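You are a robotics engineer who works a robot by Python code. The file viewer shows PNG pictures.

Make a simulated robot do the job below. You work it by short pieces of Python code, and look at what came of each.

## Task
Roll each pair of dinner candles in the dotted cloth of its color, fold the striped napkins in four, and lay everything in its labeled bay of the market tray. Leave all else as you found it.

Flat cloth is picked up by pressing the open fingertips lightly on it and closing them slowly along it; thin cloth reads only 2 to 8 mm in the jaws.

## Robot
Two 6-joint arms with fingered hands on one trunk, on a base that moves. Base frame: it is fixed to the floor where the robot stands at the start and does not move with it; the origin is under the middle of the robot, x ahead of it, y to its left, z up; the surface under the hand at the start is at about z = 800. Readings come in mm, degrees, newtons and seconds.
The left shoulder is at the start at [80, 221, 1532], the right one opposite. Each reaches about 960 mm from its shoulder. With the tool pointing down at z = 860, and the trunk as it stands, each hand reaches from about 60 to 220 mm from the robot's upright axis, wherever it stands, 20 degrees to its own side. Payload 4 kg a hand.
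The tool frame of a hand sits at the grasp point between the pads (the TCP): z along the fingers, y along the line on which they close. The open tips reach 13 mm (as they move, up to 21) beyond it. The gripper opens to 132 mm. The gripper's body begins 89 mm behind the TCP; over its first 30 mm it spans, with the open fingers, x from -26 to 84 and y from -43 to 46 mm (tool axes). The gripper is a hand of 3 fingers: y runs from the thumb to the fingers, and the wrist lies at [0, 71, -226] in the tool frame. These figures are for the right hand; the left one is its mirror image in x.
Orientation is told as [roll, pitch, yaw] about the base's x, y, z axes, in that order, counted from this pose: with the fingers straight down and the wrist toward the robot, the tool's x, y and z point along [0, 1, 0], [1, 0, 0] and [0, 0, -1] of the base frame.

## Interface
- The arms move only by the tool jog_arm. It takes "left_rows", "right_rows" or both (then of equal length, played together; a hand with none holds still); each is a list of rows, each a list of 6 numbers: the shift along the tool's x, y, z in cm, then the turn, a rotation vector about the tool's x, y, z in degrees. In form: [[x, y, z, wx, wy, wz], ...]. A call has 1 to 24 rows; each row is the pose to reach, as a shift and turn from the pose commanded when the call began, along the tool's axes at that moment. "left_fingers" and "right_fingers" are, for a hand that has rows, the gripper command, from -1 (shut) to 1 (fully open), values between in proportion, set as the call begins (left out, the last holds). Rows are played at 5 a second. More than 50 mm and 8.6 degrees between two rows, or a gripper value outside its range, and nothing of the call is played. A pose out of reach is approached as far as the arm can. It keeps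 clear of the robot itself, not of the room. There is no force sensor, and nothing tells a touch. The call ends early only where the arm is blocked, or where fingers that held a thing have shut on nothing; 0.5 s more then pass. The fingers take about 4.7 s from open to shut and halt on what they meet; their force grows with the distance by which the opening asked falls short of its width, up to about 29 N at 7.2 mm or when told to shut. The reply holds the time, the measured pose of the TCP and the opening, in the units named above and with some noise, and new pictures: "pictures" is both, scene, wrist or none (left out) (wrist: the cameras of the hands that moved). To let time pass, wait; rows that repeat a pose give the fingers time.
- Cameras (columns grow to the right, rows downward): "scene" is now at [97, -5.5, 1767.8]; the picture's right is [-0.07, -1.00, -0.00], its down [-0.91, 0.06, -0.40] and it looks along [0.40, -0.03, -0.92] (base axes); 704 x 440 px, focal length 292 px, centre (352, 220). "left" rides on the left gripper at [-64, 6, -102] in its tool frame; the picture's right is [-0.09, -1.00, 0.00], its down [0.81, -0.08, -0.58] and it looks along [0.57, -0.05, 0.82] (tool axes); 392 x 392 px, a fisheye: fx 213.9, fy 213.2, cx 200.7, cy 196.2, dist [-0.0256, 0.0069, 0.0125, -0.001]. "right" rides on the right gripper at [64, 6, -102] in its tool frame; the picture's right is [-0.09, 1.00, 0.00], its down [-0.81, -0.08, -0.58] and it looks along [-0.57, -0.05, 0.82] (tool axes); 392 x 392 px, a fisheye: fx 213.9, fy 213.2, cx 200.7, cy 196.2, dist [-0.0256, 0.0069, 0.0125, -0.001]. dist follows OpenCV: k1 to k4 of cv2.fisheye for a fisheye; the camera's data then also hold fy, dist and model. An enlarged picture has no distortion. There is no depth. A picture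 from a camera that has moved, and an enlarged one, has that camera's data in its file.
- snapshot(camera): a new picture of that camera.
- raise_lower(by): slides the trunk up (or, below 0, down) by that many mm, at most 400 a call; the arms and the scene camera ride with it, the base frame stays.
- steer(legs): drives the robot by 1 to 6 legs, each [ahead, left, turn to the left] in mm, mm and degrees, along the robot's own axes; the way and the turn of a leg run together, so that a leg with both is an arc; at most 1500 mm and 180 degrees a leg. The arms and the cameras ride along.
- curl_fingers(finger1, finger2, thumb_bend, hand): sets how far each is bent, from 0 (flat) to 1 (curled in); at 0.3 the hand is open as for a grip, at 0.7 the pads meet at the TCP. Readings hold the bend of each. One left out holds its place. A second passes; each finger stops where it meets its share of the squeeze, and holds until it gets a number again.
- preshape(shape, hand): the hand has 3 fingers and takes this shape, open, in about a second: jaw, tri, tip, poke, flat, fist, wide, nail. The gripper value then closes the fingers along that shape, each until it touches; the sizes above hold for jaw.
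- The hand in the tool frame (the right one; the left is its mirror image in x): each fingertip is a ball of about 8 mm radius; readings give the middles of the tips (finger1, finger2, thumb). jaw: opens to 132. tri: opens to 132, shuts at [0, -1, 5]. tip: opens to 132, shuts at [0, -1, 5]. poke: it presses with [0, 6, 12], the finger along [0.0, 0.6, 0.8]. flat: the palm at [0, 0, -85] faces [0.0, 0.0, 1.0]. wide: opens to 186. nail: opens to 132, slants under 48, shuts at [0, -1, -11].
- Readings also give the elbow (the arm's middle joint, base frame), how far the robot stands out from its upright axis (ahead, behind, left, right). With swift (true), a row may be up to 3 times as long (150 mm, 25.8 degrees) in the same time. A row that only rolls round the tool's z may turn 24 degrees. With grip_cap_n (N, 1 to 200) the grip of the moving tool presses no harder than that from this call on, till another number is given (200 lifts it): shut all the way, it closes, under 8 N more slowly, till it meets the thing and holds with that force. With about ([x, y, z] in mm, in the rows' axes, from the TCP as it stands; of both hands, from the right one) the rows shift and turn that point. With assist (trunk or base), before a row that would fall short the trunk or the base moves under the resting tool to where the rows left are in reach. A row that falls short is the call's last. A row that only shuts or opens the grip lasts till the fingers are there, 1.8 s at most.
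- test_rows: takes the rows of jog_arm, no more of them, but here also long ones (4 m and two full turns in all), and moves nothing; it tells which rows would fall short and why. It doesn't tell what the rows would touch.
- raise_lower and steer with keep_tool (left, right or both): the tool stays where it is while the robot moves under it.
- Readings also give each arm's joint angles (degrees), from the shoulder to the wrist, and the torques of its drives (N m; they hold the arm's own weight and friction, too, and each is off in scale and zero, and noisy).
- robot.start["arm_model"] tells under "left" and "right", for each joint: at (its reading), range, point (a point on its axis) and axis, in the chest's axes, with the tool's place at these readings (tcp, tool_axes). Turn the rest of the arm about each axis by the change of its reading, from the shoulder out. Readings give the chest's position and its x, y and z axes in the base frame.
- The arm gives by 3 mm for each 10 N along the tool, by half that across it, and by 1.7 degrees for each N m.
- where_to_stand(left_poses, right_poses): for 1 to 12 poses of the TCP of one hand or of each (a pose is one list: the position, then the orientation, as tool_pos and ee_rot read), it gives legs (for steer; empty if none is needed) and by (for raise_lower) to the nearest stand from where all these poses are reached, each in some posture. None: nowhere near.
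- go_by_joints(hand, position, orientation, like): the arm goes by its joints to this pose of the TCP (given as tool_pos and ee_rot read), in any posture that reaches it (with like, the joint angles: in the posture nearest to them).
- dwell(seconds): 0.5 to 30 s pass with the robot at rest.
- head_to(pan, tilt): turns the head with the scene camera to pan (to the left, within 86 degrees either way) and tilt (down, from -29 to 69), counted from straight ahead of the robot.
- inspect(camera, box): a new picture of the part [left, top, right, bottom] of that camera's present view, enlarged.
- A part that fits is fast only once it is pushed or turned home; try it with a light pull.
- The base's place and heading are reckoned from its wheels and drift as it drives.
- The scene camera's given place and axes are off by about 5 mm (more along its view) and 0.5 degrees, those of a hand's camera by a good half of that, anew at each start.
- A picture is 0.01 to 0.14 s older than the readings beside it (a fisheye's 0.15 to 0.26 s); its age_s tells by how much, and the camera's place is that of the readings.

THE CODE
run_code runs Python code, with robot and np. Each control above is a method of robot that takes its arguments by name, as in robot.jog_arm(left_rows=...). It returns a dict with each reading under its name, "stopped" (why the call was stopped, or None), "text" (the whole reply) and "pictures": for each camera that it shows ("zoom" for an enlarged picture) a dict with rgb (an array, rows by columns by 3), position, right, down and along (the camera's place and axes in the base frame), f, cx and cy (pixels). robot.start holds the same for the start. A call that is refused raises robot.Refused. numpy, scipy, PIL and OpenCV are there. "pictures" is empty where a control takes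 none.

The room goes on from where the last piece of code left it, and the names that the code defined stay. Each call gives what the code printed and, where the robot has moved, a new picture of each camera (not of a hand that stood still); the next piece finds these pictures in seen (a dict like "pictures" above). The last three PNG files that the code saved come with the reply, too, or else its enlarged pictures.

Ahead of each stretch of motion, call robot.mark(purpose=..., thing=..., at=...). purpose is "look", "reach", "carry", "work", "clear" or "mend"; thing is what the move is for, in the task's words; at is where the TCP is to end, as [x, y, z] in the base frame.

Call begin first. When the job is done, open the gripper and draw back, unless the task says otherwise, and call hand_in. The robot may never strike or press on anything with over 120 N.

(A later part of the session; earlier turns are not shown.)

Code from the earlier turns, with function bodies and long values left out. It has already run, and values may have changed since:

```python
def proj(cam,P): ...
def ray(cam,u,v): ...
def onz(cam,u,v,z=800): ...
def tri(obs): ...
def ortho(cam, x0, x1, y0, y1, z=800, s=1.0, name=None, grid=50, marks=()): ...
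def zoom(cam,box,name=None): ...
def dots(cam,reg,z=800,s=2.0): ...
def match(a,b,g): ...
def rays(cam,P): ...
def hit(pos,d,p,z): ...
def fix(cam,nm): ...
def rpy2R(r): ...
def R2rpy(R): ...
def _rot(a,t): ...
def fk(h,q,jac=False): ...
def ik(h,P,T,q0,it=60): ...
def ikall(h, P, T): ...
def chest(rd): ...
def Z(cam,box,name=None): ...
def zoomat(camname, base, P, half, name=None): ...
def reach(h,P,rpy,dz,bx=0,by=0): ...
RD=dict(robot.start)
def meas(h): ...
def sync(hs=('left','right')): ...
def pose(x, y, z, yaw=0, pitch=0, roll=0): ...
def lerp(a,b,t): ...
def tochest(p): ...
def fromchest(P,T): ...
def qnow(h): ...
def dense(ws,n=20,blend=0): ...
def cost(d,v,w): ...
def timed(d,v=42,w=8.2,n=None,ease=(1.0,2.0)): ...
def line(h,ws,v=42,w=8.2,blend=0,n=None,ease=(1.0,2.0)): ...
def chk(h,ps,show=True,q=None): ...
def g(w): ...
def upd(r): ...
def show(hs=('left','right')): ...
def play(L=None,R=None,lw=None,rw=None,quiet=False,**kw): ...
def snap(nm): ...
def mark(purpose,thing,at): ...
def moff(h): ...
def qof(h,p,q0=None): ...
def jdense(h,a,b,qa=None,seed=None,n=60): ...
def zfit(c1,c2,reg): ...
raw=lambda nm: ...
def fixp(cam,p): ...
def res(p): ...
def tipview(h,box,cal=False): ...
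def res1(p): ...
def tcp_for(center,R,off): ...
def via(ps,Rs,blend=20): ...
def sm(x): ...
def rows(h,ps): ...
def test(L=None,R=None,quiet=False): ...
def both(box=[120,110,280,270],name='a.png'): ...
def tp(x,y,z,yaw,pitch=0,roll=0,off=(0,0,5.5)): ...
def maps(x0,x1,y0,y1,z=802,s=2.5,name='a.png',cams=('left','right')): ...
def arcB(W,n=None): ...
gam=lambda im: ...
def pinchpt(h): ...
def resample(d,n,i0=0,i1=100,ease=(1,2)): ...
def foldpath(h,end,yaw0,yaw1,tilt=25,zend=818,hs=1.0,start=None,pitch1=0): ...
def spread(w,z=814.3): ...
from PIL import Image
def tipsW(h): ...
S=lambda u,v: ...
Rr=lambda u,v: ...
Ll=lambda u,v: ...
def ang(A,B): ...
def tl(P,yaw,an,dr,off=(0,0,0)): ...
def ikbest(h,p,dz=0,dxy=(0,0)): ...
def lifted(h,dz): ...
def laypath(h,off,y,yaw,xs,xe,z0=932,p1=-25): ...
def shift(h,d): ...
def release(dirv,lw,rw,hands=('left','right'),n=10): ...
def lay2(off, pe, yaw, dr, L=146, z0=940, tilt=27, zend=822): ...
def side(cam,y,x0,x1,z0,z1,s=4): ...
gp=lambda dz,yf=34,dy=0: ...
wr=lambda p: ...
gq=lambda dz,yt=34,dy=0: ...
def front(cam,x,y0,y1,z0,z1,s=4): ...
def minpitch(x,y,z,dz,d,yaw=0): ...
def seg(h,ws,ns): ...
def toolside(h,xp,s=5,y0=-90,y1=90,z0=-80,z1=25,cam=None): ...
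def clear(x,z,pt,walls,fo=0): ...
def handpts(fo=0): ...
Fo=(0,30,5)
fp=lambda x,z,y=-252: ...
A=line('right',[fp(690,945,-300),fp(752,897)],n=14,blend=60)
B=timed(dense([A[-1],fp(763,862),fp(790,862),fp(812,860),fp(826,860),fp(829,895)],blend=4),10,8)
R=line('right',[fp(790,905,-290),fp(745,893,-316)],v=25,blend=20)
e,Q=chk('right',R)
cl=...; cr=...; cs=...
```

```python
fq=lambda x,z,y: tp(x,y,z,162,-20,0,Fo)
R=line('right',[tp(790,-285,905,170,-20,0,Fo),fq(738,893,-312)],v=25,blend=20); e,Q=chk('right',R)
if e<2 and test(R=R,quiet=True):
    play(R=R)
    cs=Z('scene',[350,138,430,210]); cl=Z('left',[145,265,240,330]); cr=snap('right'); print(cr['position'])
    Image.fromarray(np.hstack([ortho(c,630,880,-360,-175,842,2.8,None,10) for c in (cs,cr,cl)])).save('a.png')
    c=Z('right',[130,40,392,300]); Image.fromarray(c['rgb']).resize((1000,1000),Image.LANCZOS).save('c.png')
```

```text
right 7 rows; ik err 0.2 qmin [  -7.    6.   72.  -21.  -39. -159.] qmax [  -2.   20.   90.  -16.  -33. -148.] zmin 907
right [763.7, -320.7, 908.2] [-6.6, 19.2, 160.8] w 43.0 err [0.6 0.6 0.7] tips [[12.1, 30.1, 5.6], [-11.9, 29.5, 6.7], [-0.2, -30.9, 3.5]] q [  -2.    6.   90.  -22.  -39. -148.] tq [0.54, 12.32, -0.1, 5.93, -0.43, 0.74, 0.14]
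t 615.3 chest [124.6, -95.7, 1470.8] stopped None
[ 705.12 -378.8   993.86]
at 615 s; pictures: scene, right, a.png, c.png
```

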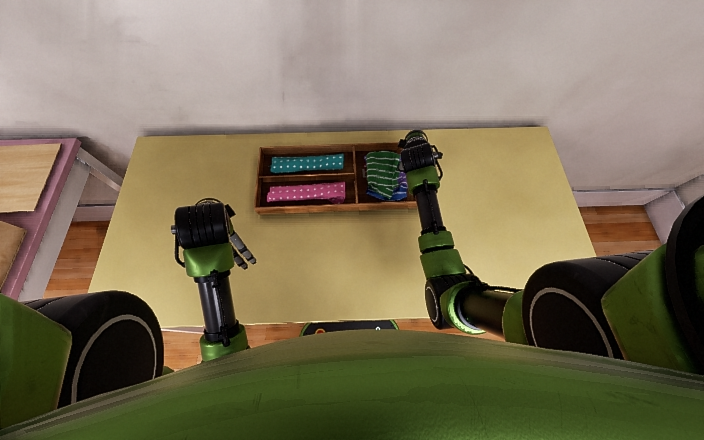

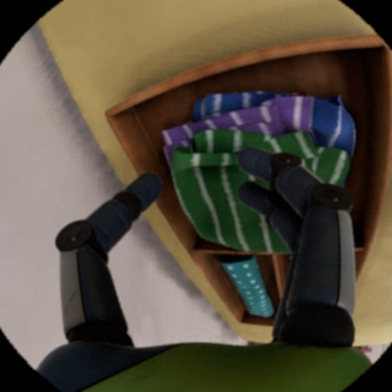

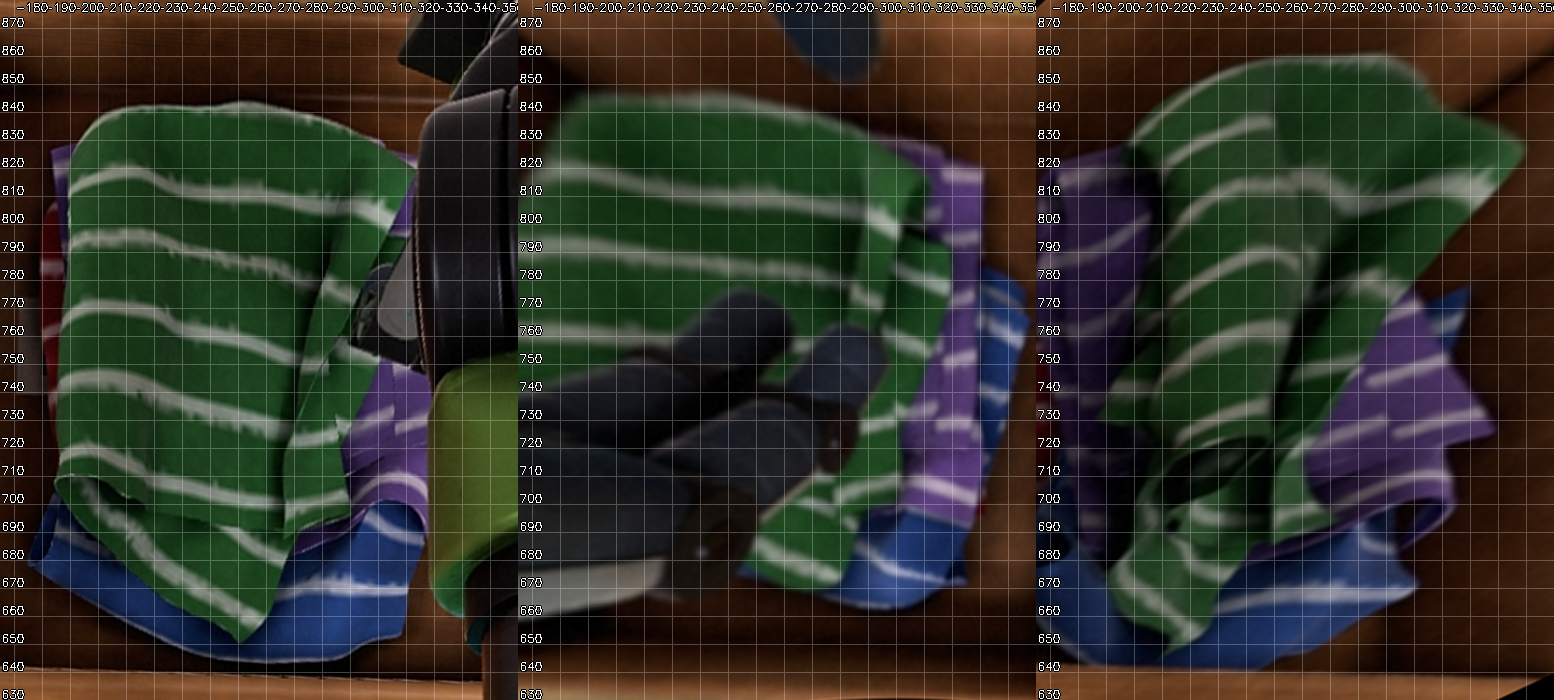

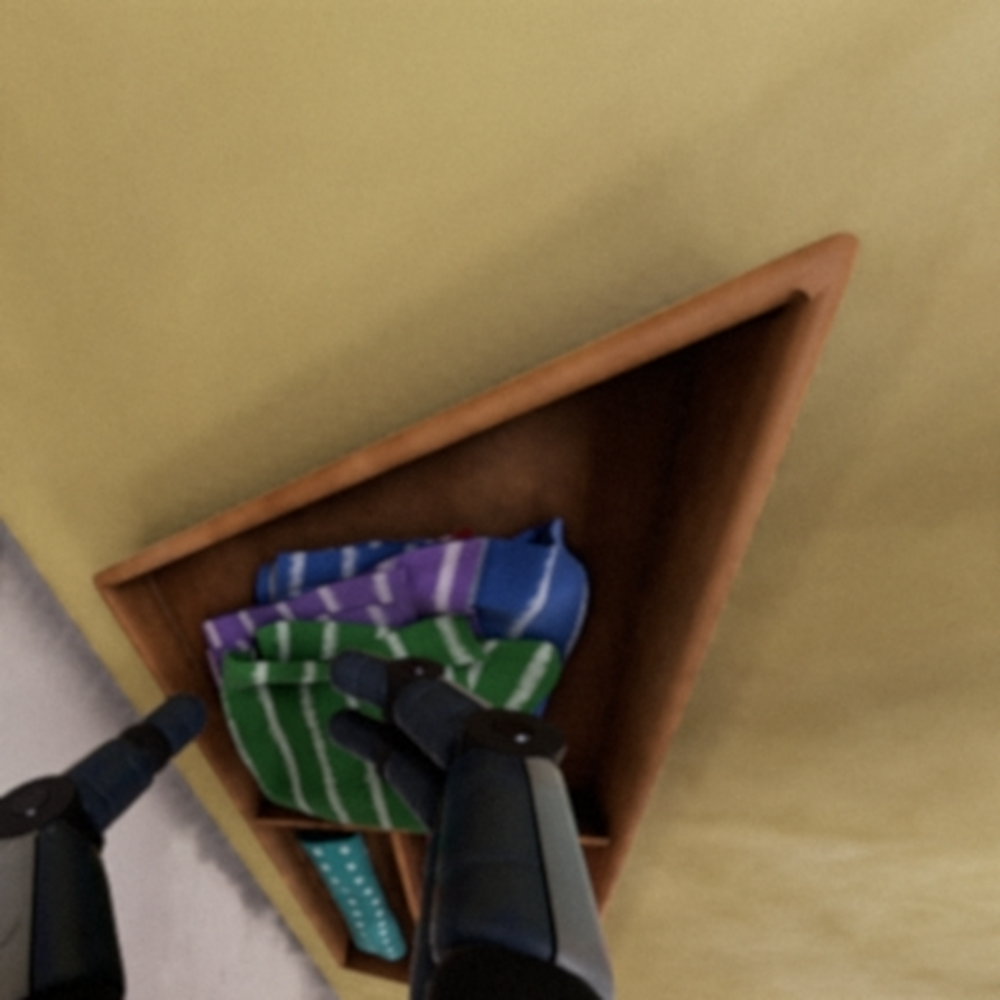

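```python
import inspect as _i
Z('scene',[350,138,430,210])
Z('left',[145,265,240,330])
Z('right',[60,60,340,340])
```

```text
at 615 s; pictures: 1045_zoom.png, 1046_zoom.png, 1047_zoom.png
```

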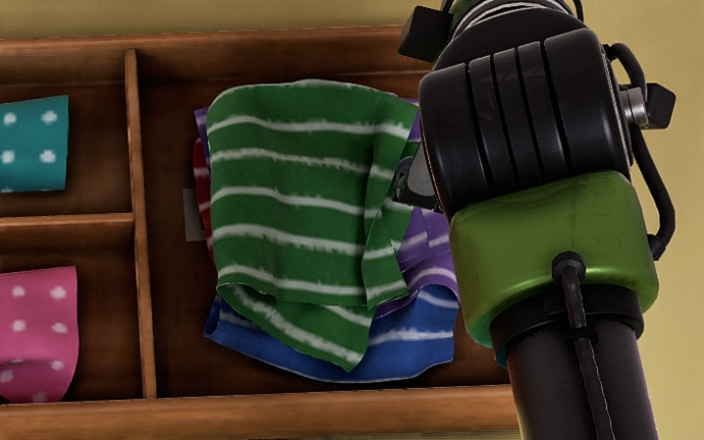

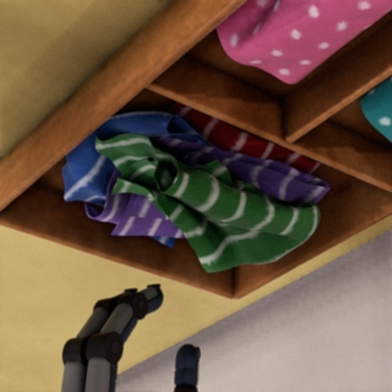

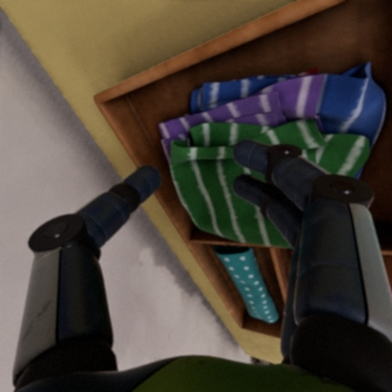

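```python
def up(cam,box,name,k=2):
    z=Z(cam,box); im=Image.fromarray(z['rgb']); im=im.resize((im.width*k,im.height*k),Image.LANCZOS); im.save(name); return z
zs=up('scene',[368,146,418,206],'a.png')
zr=up('right',[165,115,300,250],'b.png')
zl=up('left',[155,275,230,320],'c.png')
show(['left','right'])
```

```text
left [479.7, 171.3, 1020.1] [0.0, -0.3, -150.1] w 130.8 err [-0.3  1.3  0.1] tips [[-12.3, 73.8, 5.9], [12.1, 74.3, 4.6], [-0.7, -75.8, 3.5]] q [   3.  -21.  141.  -17.  -84. -157.] tq [0.41, 2.34, 0.09, 5.81, -0.3, 0.52, -0.06]
right [763.7, -320.7, 908.2] [-6.6, 19.2, 160.8] w 43.0 err [0.6 0.6 0.7] tips [[12.1, 30.1, 5.6], [-11.9, 29.5, 6.7], [-0.2, -30.9, 3.5]] q [  -2.    6.   90.  -22.  -39. -148.] tq [0.54, 12.32, -0.1, 5.93, -0.43, 0.74, 0.14]
t 615.3 chest [124.6, -95.7, 1470.8] stopped None
at 615 s; pictures: a.png, b.png, c.png
```

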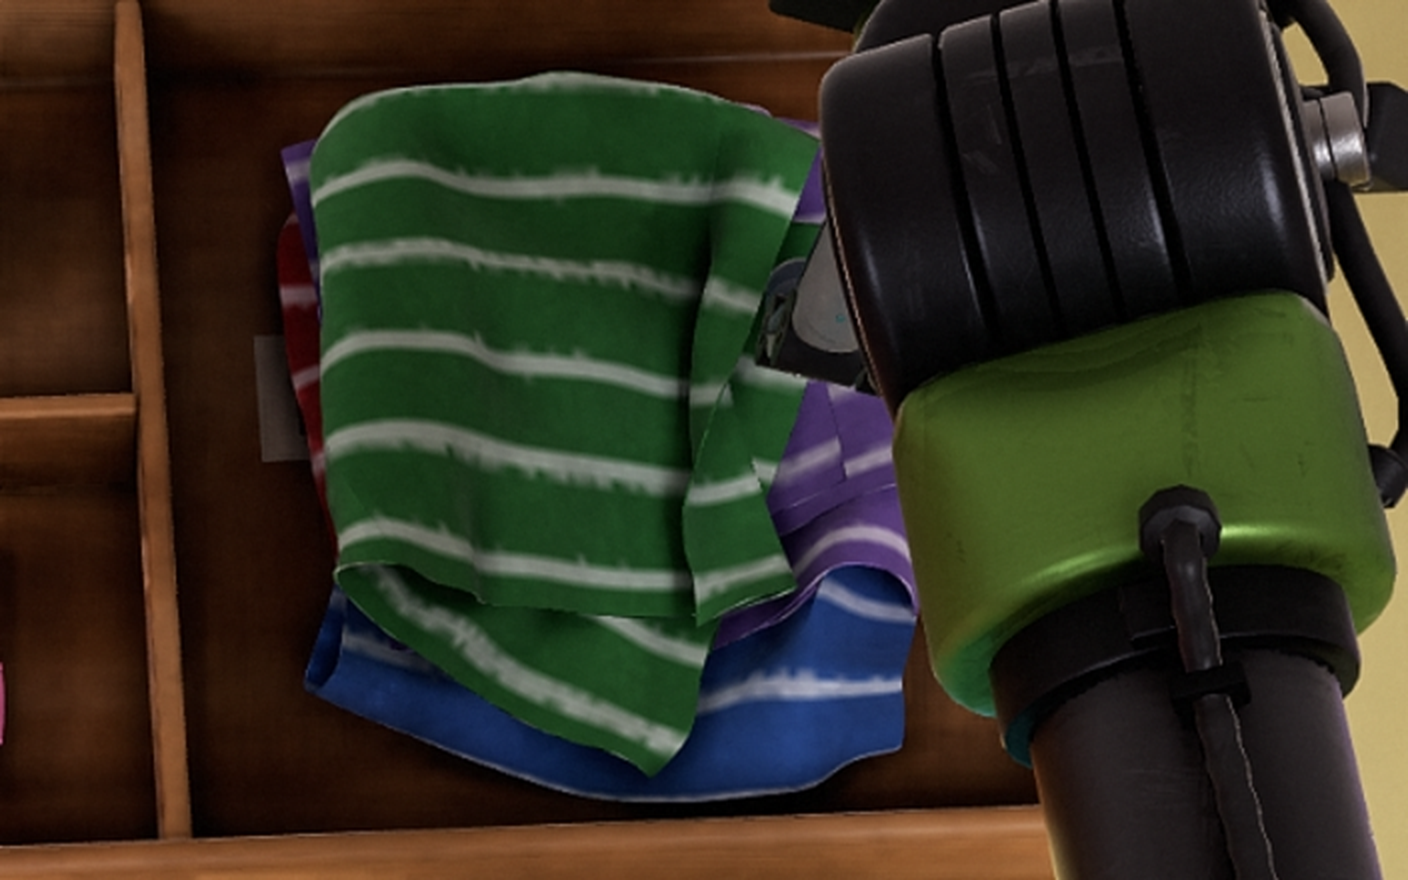

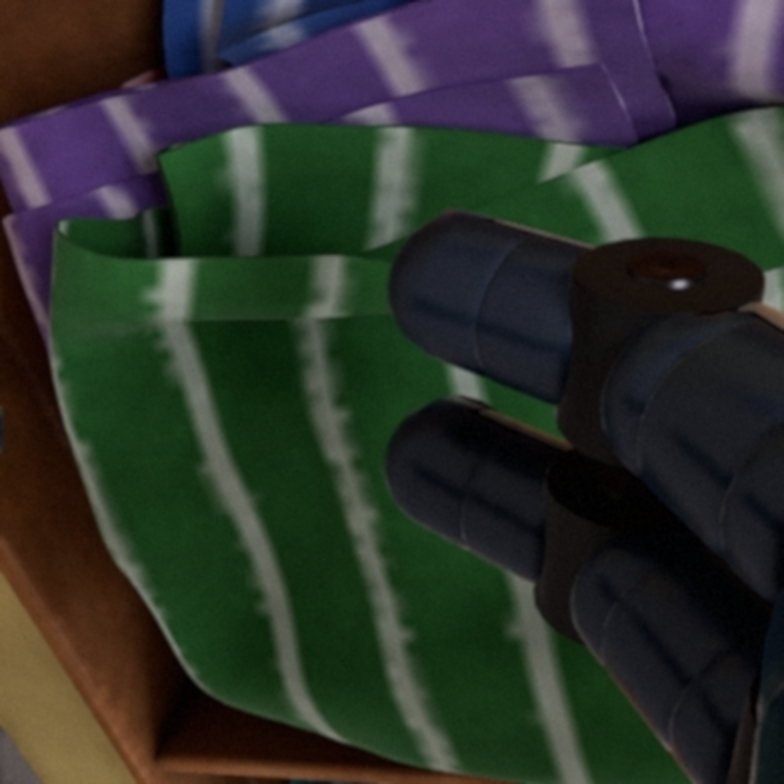

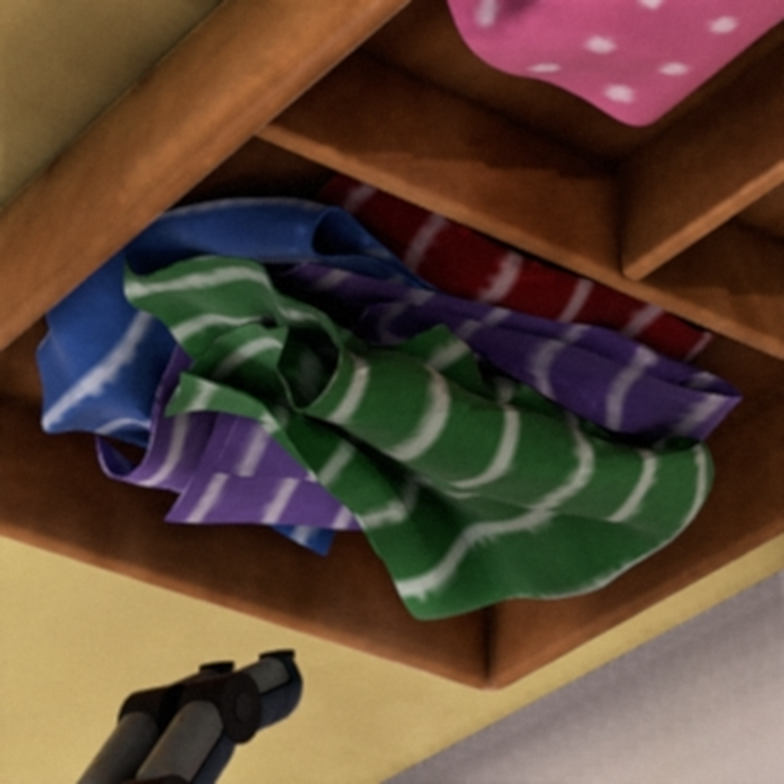

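```python
import types
fs=[k for k,v in list(globals().items()) if isinstance(v,types.FunctionType) and not k.startswith('_')]
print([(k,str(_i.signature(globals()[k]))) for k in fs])
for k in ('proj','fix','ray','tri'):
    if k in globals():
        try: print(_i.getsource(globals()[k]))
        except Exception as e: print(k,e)
zl2=up('left',[172,283,212,313],'c2.png',3)
zr2=up('right',[250,100,392,200],'b2.png',3)
print(zs['rgb'].shape,zr['rgb'].shape,zl['rgb'].shape,zl2['rgb'].shape,zr2['rgb'].shape)
```

```text
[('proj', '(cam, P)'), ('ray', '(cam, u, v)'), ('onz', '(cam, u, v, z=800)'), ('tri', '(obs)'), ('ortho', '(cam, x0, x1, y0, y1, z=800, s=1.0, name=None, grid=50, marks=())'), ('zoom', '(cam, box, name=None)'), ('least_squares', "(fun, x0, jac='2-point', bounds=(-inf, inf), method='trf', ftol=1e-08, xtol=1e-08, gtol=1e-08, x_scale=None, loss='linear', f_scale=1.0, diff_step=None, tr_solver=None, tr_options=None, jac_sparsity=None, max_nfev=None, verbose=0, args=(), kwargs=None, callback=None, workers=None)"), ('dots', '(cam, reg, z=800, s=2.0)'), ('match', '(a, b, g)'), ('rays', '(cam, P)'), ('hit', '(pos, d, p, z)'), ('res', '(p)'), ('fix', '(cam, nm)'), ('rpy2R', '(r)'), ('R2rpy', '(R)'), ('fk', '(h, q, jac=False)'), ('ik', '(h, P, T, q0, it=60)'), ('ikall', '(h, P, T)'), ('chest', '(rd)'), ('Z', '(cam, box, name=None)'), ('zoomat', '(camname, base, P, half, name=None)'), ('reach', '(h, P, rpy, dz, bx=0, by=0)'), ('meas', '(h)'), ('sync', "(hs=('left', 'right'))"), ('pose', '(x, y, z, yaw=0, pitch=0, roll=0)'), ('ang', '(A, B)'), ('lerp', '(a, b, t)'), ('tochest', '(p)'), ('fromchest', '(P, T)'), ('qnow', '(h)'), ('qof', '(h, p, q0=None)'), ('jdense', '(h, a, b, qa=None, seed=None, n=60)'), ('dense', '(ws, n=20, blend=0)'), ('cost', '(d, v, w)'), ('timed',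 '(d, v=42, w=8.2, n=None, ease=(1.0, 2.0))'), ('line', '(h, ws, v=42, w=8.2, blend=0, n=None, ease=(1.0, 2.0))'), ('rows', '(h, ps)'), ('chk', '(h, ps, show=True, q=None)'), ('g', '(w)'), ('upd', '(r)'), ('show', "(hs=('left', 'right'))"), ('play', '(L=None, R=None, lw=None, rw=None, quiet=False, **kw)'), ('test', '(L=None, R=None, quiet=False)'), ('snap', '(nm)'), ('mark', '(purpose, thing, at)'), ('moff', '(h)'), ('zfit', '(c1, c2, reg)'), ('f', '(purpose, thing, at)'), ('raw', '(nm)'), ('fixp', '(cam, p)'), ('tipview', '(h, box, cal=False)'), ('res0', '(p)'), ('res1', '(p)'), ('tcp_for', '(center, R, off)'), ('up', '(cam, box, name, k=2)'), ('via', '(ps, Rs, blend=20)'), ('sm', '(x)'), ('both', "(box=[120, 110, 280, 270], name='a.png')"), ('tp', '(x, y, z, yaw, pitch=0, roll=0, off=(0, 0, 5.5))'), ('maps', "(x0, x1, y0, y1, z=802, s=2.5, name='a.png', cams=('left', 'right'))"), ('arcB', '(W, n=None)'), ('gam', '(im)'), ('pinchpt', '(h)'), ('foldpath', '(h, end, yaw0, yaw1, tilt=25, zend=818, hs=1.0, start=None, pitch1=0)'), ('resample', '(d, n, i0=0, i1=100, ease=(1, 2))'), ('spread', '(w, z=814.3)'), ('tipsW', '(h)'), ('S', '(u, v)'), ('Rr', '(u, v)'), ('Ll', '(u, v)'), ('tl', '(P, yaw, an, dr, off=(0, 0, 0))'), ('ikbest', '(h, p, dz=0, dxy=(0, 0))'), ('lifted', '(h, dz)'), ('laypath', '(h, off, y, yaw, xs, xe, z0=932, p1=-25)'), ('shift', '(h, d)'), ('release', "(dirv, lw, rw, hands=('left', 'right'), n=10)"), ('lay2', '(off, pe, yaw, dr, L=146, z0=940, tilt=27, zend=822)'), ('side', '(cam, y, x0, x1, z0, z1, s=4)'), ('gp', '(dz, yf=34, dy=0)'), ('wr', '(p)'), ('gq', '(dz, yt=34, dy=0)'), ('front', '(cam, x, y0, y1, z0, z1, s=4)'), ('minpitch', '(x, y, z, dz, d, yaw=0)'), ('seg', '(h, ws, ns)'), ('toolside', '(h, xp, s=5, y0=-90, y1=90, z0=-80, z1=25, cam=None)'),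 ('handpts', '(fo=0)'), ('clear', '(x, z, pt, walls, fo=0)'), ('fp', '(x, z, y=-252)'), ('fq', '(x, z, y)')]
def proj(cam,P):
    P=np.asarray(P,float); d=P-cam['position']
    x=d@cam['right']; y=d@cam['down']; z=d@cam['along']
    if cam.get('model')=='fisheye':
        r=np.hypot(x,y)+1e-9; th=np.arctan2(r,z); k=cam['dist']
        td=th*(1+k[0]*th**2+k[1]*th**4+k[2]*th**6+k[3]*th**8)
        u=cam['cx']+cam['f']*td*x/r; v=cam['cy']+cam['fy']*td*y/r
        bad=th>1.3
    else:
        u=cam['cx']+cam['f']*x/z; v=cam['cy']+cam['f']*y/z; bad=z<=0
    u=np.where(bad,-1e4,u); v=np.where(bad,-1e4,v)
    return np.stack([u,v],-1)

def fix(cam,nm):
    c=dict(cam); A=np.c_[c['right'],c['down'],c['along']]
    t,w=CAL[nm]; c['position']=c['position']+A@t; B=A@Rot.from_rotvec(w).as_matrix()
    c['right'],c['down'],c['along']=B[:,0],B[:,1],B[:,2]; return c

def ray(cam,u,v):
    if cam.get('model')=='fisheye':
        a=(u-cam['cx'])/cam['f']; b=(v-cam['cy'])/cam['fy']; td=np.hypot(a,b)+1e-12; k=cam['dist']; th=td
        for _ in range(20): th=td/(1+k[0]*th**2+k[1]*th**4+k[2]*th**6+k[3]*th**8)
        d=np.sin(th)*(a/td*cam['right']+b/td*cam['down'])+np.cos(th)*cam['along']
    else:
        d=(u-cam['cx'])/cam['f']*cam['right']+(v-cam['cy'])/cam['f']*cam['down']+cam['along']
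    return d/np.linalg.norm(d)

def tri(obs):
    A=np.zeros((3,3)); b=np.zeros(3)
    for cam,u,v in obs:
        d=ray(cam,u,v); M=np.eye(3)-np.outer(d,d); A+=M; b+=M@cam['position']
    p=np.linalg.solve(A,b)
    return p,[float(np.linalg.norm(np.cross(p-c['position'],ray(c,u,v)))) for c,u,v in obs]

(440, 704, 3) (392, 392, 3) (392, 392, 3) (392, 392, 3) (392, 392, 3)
at 615 s; pictures: c2.png, b2.png
```

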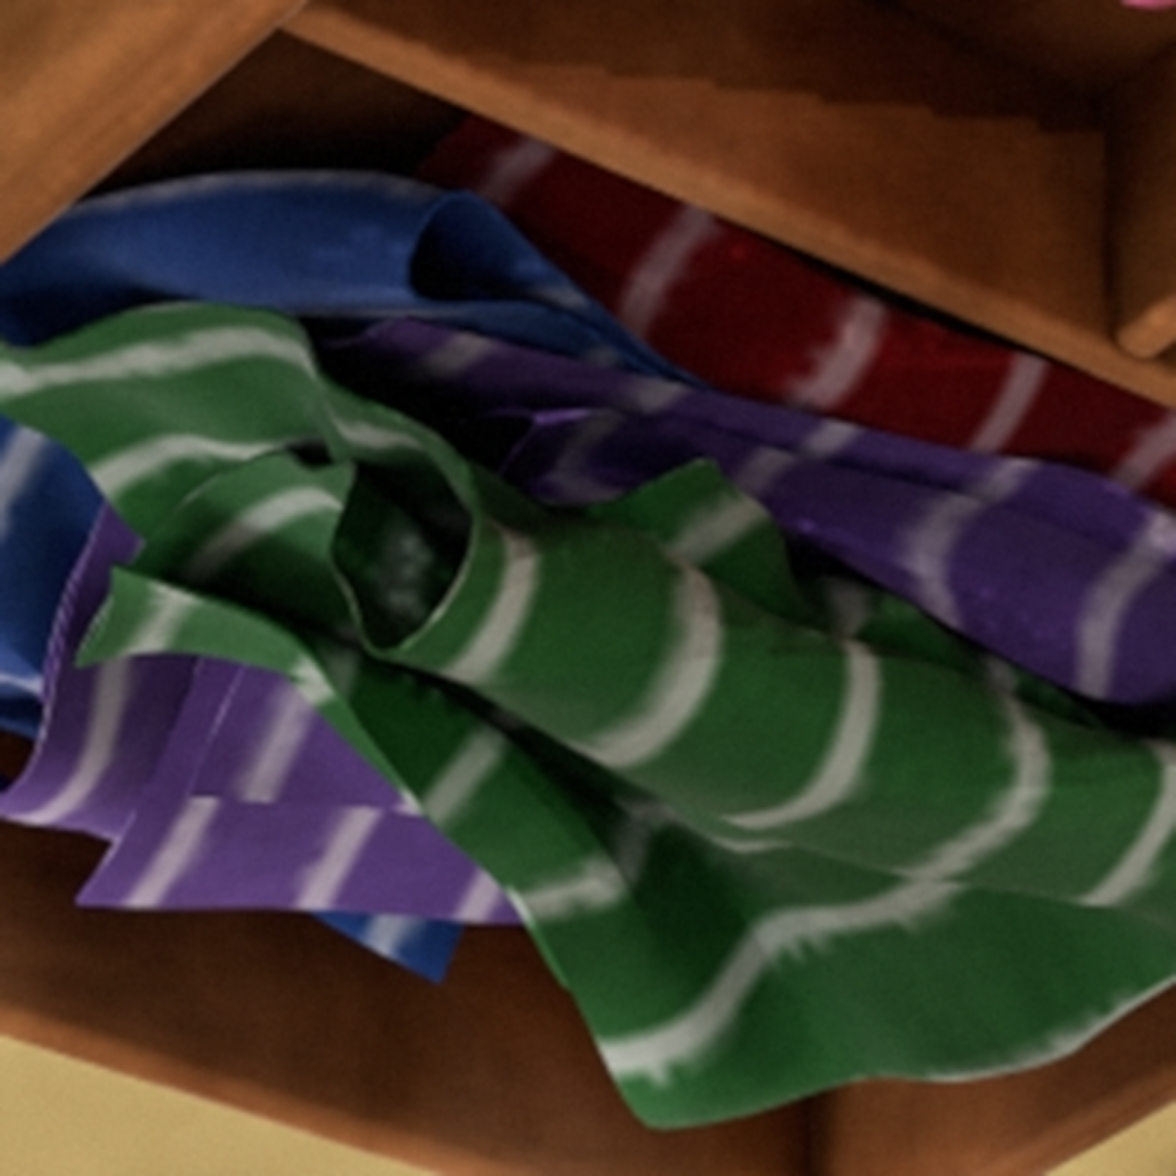

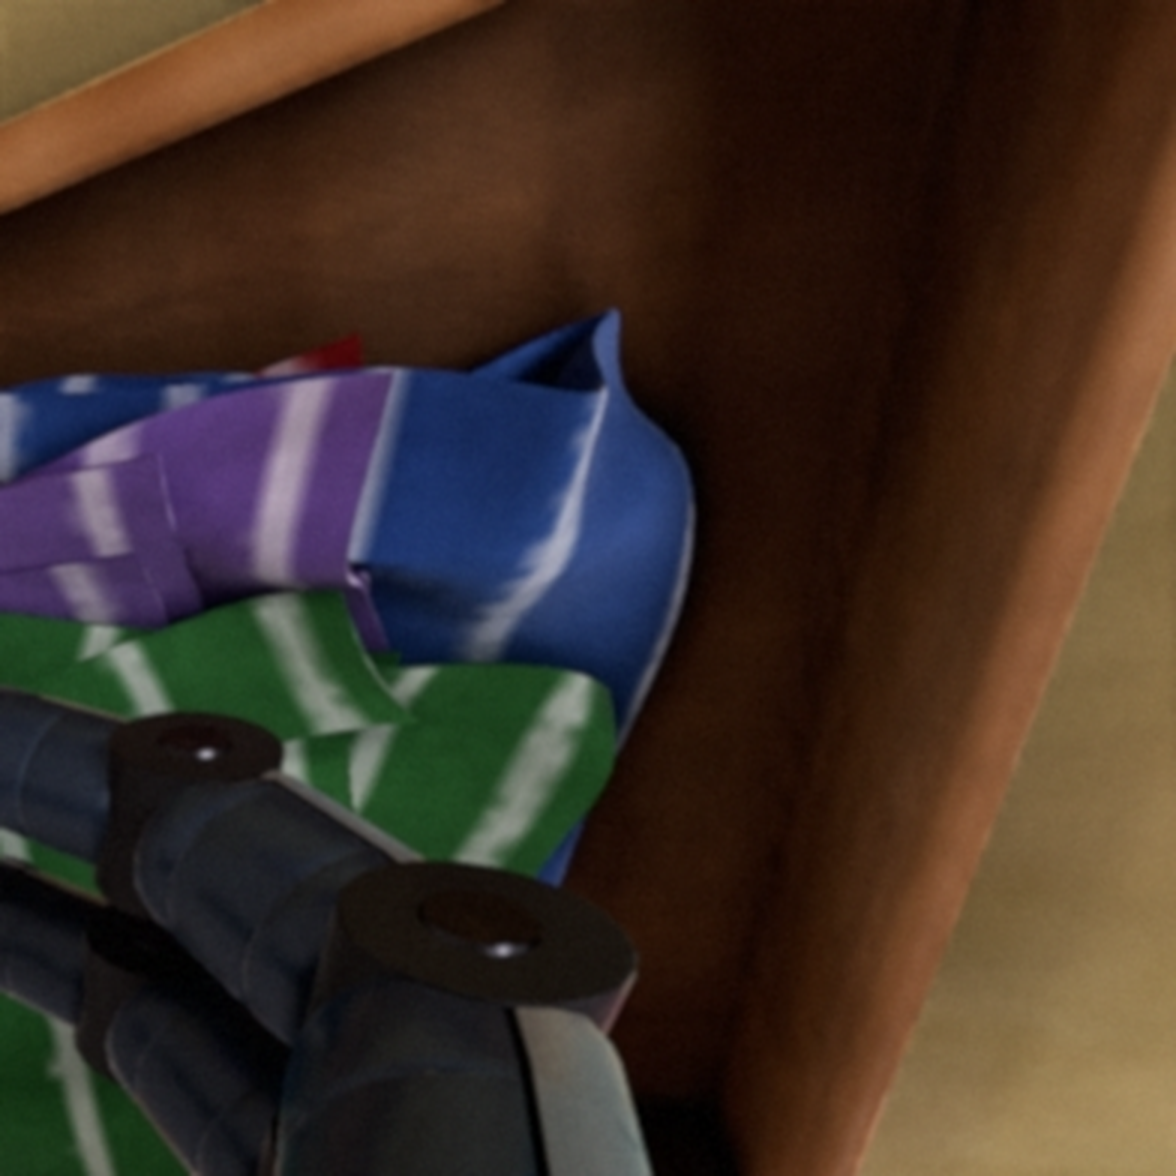

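```python
zs2=up('scene',[386,160,406,190],'a2.png',2)
zr3=up('right',[185,125,275,185],'b3.png',3)
for nm,(a,b) in {'#4 end':((775,482),(568,147)),'#5 end':((803,382),(398,127))}.items():
    print(nm,tri([(zs,a[0]/2,a[1]/2),(zr,b[0]/2,b[1]/2)]))
print('corner',tri([(zs,655/2,775/2),(zl,123/2,262/2)]), tri([(zs,655/2,775/2),(zr2,612/3,700/3)]))
print('top corner',tri([(zs,793/2,590/2),(zl,165/2,415/2),(zr2,345/3,592/3)]))
print('purple top corner',tri([(zs,843/2,477/2),(zr,603/2,65/2)]))
for z in (825,830,835):
    print(z,'strip far corner',onz(zr,80,75,z).round(),'#6',onz(zr,245/2,127/2,z).round(),'flap',onz(zl2,710/3,460/3,z).round())
print(RD.keys()); print(RD.get('text'))
```

```text
#4 end (array([ 735.33, -303.99,  823.03]), [0.511512854641657, 0.5115128546416309])
#5 end (array([ 760.69, -314.56,  824.27]), [1.4683502312625214, 1.4683502312626273])
corner (array([ 666.07, -266.97,  813.11]), [0.8344016521499845, 0.8344016521499682]) (array([ 663.84, -267.03,  814.79]), [0.5370146183880999, 0.5370146183879366])
top corner (array([ 701.6 , -302.65,  831.34]), [0.6969957733609191, 2.414403080005078, 2.6989698123884445])
purple top corner (array([ 727.57, -318.34,  834.01]), [1.949048177665301, 1.949048177665488])
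825 strip far corner [ 801. -323.  825.] #6 [ 784. -323.  825.] flap [ 750. -224.  825.]
830 strip far corner [ 798. -325.  830.] #6 [ 782. -325.  830.] flap [ 745. -216.  830.]
835 strip far corner [ 795. -327.  835.] #6 [ 779. -326.  835.] flap [ 739. -208.  835.]
dict_keys(['stopped', 'text', 'clock', 'left_tool_pos', 'left_ee_rot', 'left_gripper_width', 'left_shape', 'left_bend', 'left_fingertips', 'left_joint angles', 'left_joint torques', 'left_elbow', 'right_tool_pos', 'right_ee_rot', 'right_gripper_width', 'right_shape', 'right_bend', 'right_fingertips', 'right_joint angles', 'right_joint torques', 'right_elbow', 'trunk travel left (down, up)', 'robot x, y, heading', 'stands out', 'chest position', 'chest axes', 'head pan, tilt', 'pictures', 'arm_model', "left joints allow a turn about the tool's z of", "right joints allow a turn about the tool's z of", 'stopped in row 5 (left hand)'])
clock: 615.3
left_tool_pos: [479.7, 171.3, 1020.1]
left_ee_rot: [0.0, -0.3, -150.1]
left_gripper_width: 130.8
left_shape: jaw
left_bend: [0.3, 0.3, 0.31]
left_fingertips: [[-12.3, 73.8, 5.9], [12.1, 74.3, 4.6], [-0.7, -75.8, 3.5]]
left_joint angles: [3.0, -21.1, 0.0, 141.2, -16.9, -83.8, -156.8]
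left_joint torques: [0.41, 2.34, 0.09, 5.81, -0.3, 0.52, -0.06]
left_elbow: [103.0, 120.0, 1107.0]
right_tool_pos: [763.7, -320.7, 908.2]
right_ee_rot: [-6.6, 19.2, 160.8]
right_gripper_width: 43.0
right_shape: jaw
right_bend: [0.57, 0.57, 0.57]
right_fingertips: [[12.1, 30.1, 5.6], [-11.9, 29.5, 6.7], [-0.2, -30.9, 3.5]]
right_joint angles: [-2.4, 5.7, 0.0, 90.0, -21.7, -39.1, -147.5]
right_joint torques: [0.54, 12.32, -0.1, 5.93, -0.43, 0.74, 0.14]
right_elbow: [277.0, -313.0, 1102.0]
right joints allow a turn about the tool's z of: [330.0, -10.0]
trunk travel left (down, up): [-723.0, 117.0]
robot x, y, heading: [123.5, -95.4, 0.1]
stands out: [690.0, 290.0, 350.0, 310.0]
chest position: [124.6, -95.7, 1470.8]
chest axes: [[1.0, 0.0002, -0.0013], [-0.0002, 1.0, 0.0], [0.0013, 0.0, 1.0]]
head pan, tilt: [-3.9, 66.3]
at 615 s; pictures: a2.png, b3.png
```

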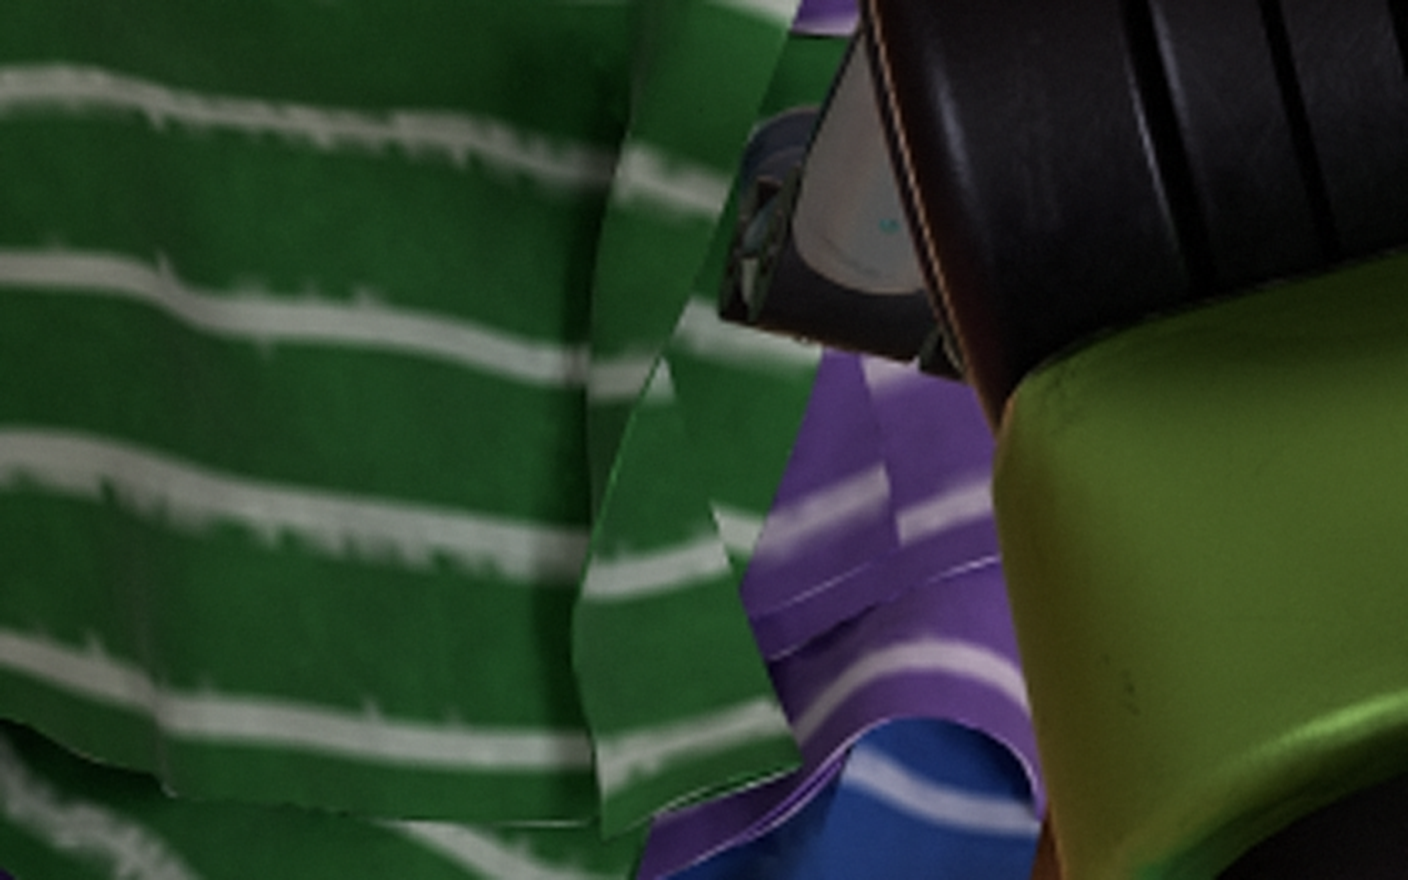

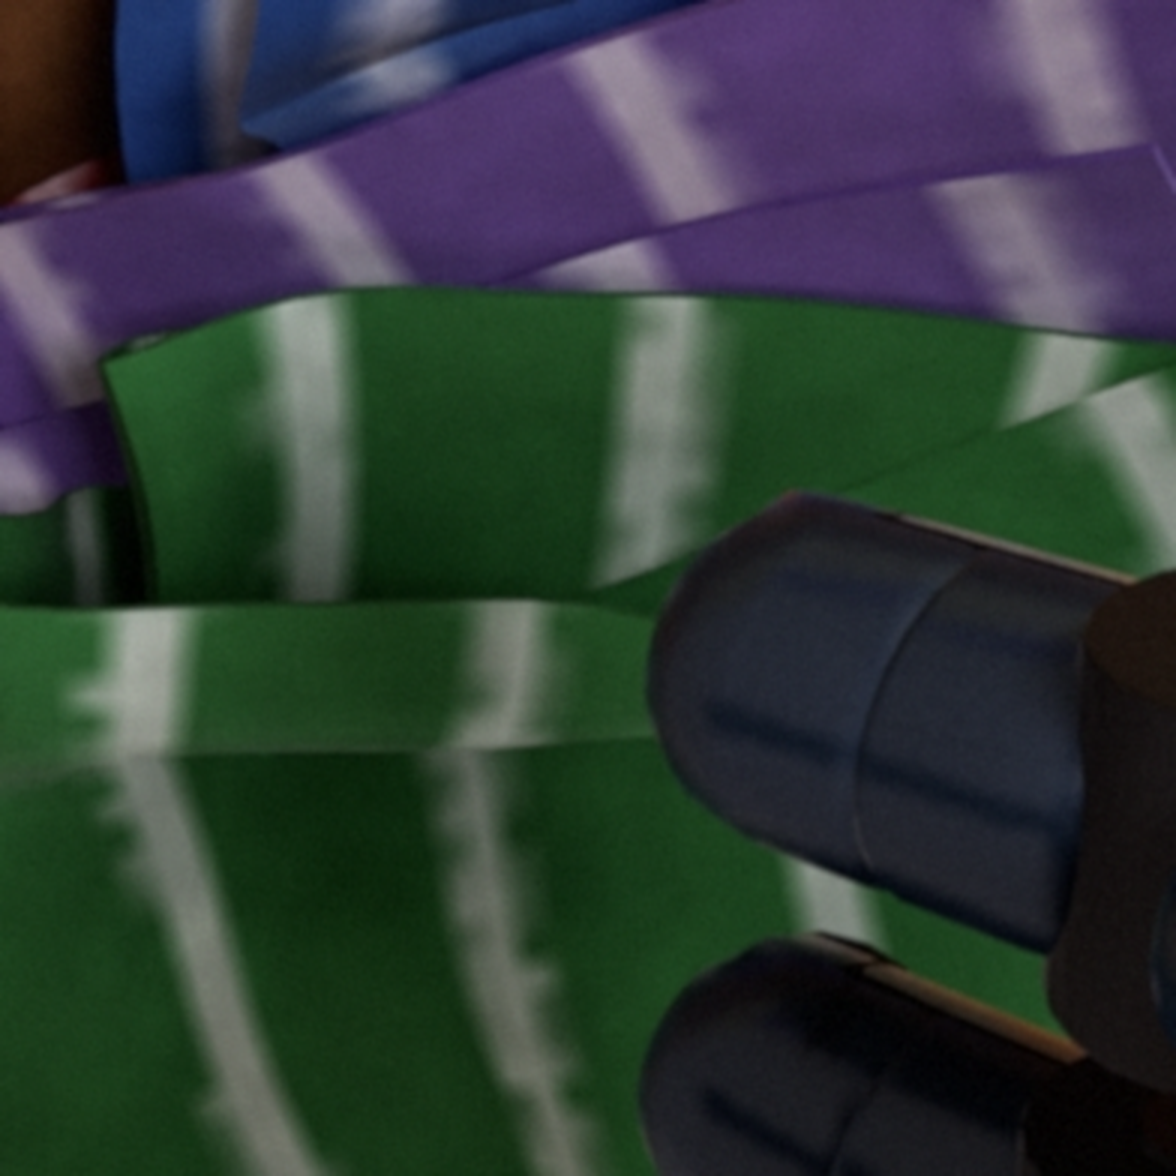

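```python
F2=(-12,29.7,6.0)
f2=lambda x,y,z: tp(x,y,z,162,-20,0,F2)
tgt=f2(763,-307,853)
print(tgt[0]); 
R_=line('right',[tgt],v=20); print(len(R_)); test(R=R_)
mark('mend','green striped napkin',tgt[0])
r=robot.curl_fingers(finger1=0.85,hand='right'); upd(r); print(r['right_fingertips'],r['right_bend'])
P,T=tgt
print([ (P+T@np.array(t)).round(1) for t in r['right_fingertips']])
play(R=R_)
print(tipsW('right'))
zr4=up('right',[150,120,290,260],'b4.png',3)
zs4=up('scene',[368,146,418,206],'a4.png')
```

```text
[ 784.01 -327.59  867.03]
4
every row is in reach
right fingertips at the last pose, as now bent (base frame): [[756.0, -329.0, 852.0], [763.0, -306.0, 854.0], [813.0, -337.0, 874.0]]
[[11.8, -4.1, -6.9], [-11.9, 29.5, 6.7], [-0.2, -30.9, 3.5]] [0.78, 0.57, 0.57]
[array([ 781.9, -340.1,  873.6]), array([ 763.4, -307.2,  852.4]), array([ 812.9, -336.9,  873.8])]
right [784.3, -326.8, 868.4] [-6.6, 19.1, 160.8] w 14.2 err [0.3 0.8 1.4] tips [[11.7, -14.2, -17.4], [-11.9, 29.5, 6.7], [-0.2, -30.9, 3.5]] q [  -2.    9.   79.  -25.  -32. -144.] tq [0.75, 14.29, -0.26, 5.57, -0.47, 0.97, 0.13]
t 617.8 chest [125.1, -95.7, 1470.8] stopped None
[[ 787.6 -342.4  888.1]
 [ 763.7 -306.3  853.8]
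 [ 813.1 -336.2  875.2]]
at 618 s; pictures: scene, right, b4.png, a4.png
```

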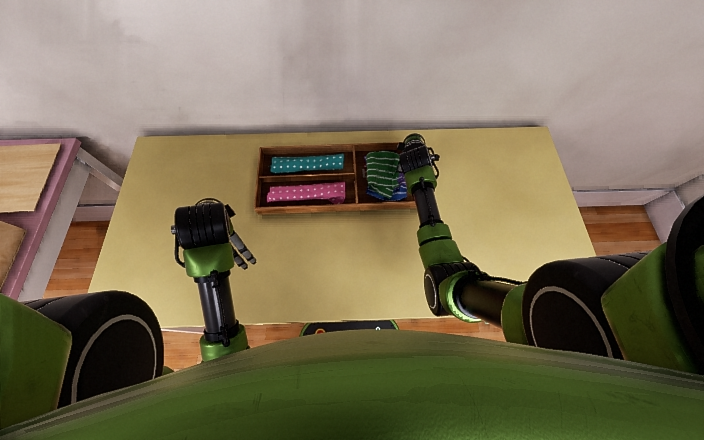

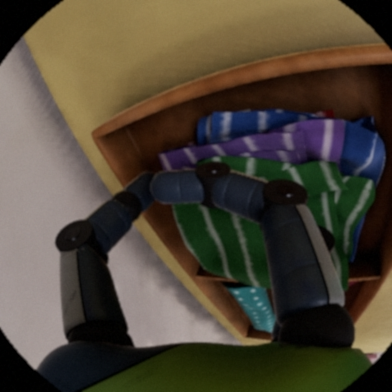

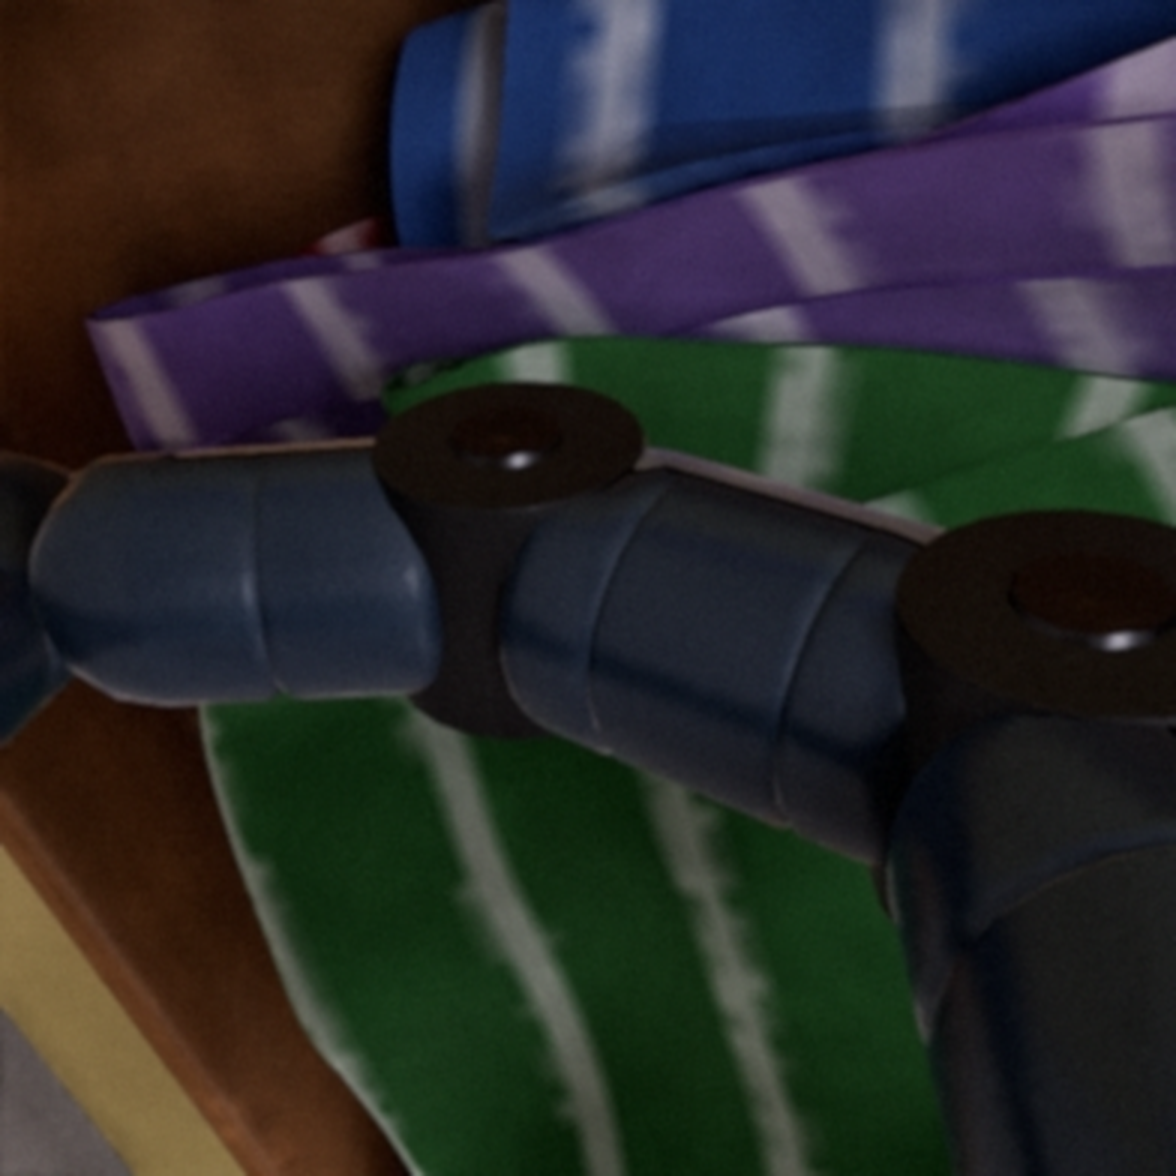

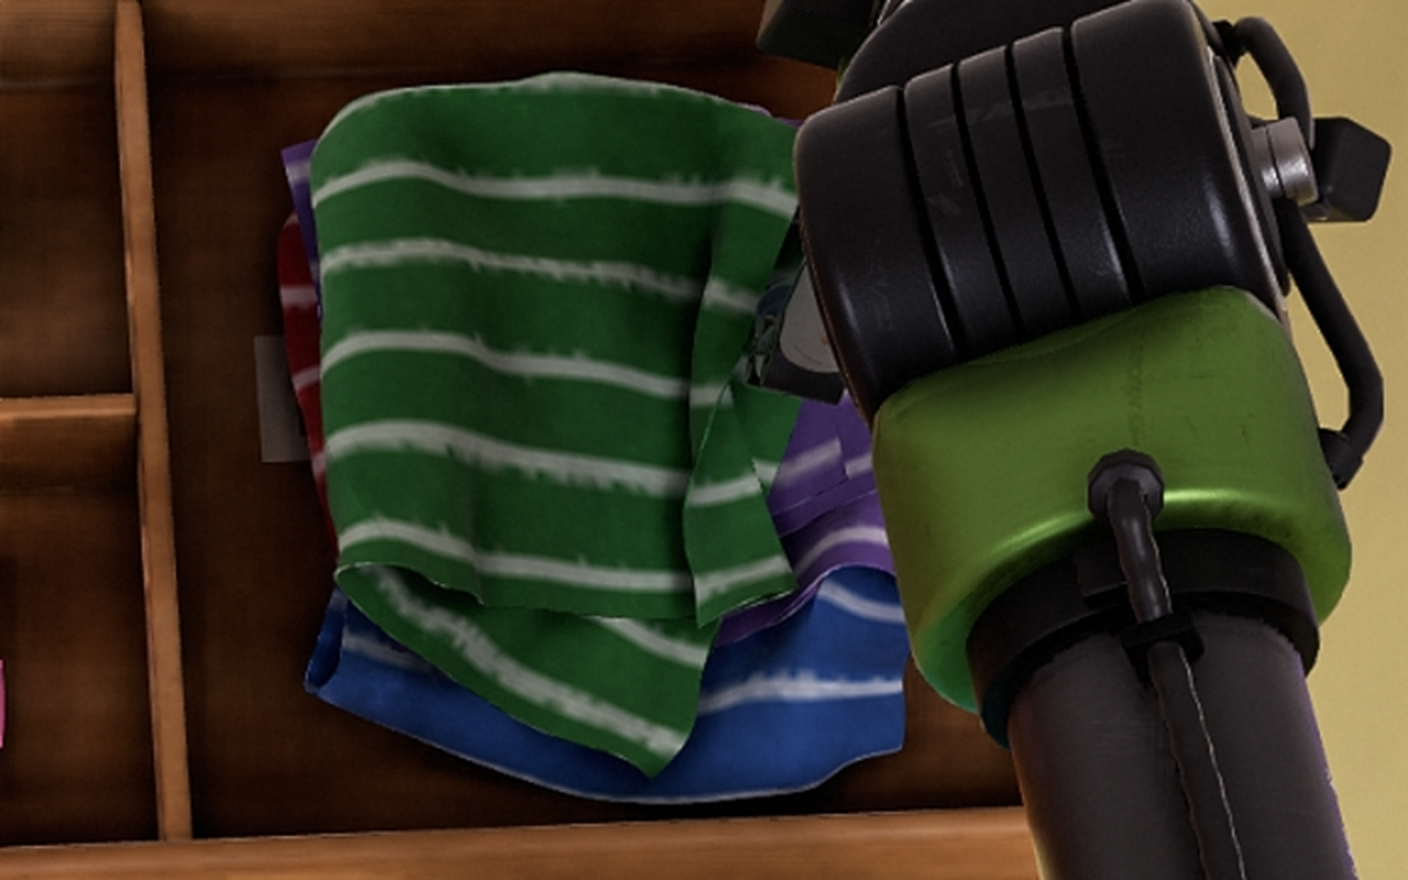

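```python
prs={'g#4':((1075,337),(1120,380)),'g#5':((672,297),(810,347)),'g#6':((305,297),(535,342)),'gspine':((105,360),(385,400)),
'p lower':((605,47),(775,183)),'p lower2':((285,165),(525,250)),'p top':((985,178),(1058,280)),'p top2':((590,255),(755,315))}
for k,(a,b) in prs.items():
    p,e=tri([(zr3,a[0]/3,a[1]/3),(zr4,b[0]/3,b[1]/3)]); print(k,p.round(1),np.round(e,1))
print(zr3['position'],zr4['position'])
zl4=up('left',[160,290,215,330],'c4.png',3)
```

```text
g#4 [ 738.7 -299.4  813. ] [2.3 2.3]
g#5 [ 762.3 -314.2  822.9] [2.4 2.4]
g#6 [ 781.8 -326.4  835.4] [2.1 2.1]
gspine [ 788.7 -331.7  851.2] [1.9 1.9]
p lower [ 758.6 -334.   831.3] [2.3 2.3]
p lower2 [ 779.1 -335.3  836.3] [1.9 1.9]
p top [ 741.  -314.6  819.8] [2.6 2.6]
p top2 [ 765.8 -319.5  825. ] [2.1 2.1]
[ 705.12 -378.8   993.86] [ 725.62 -384.9   953.86]
at 618 s; pictures: c4.png
```

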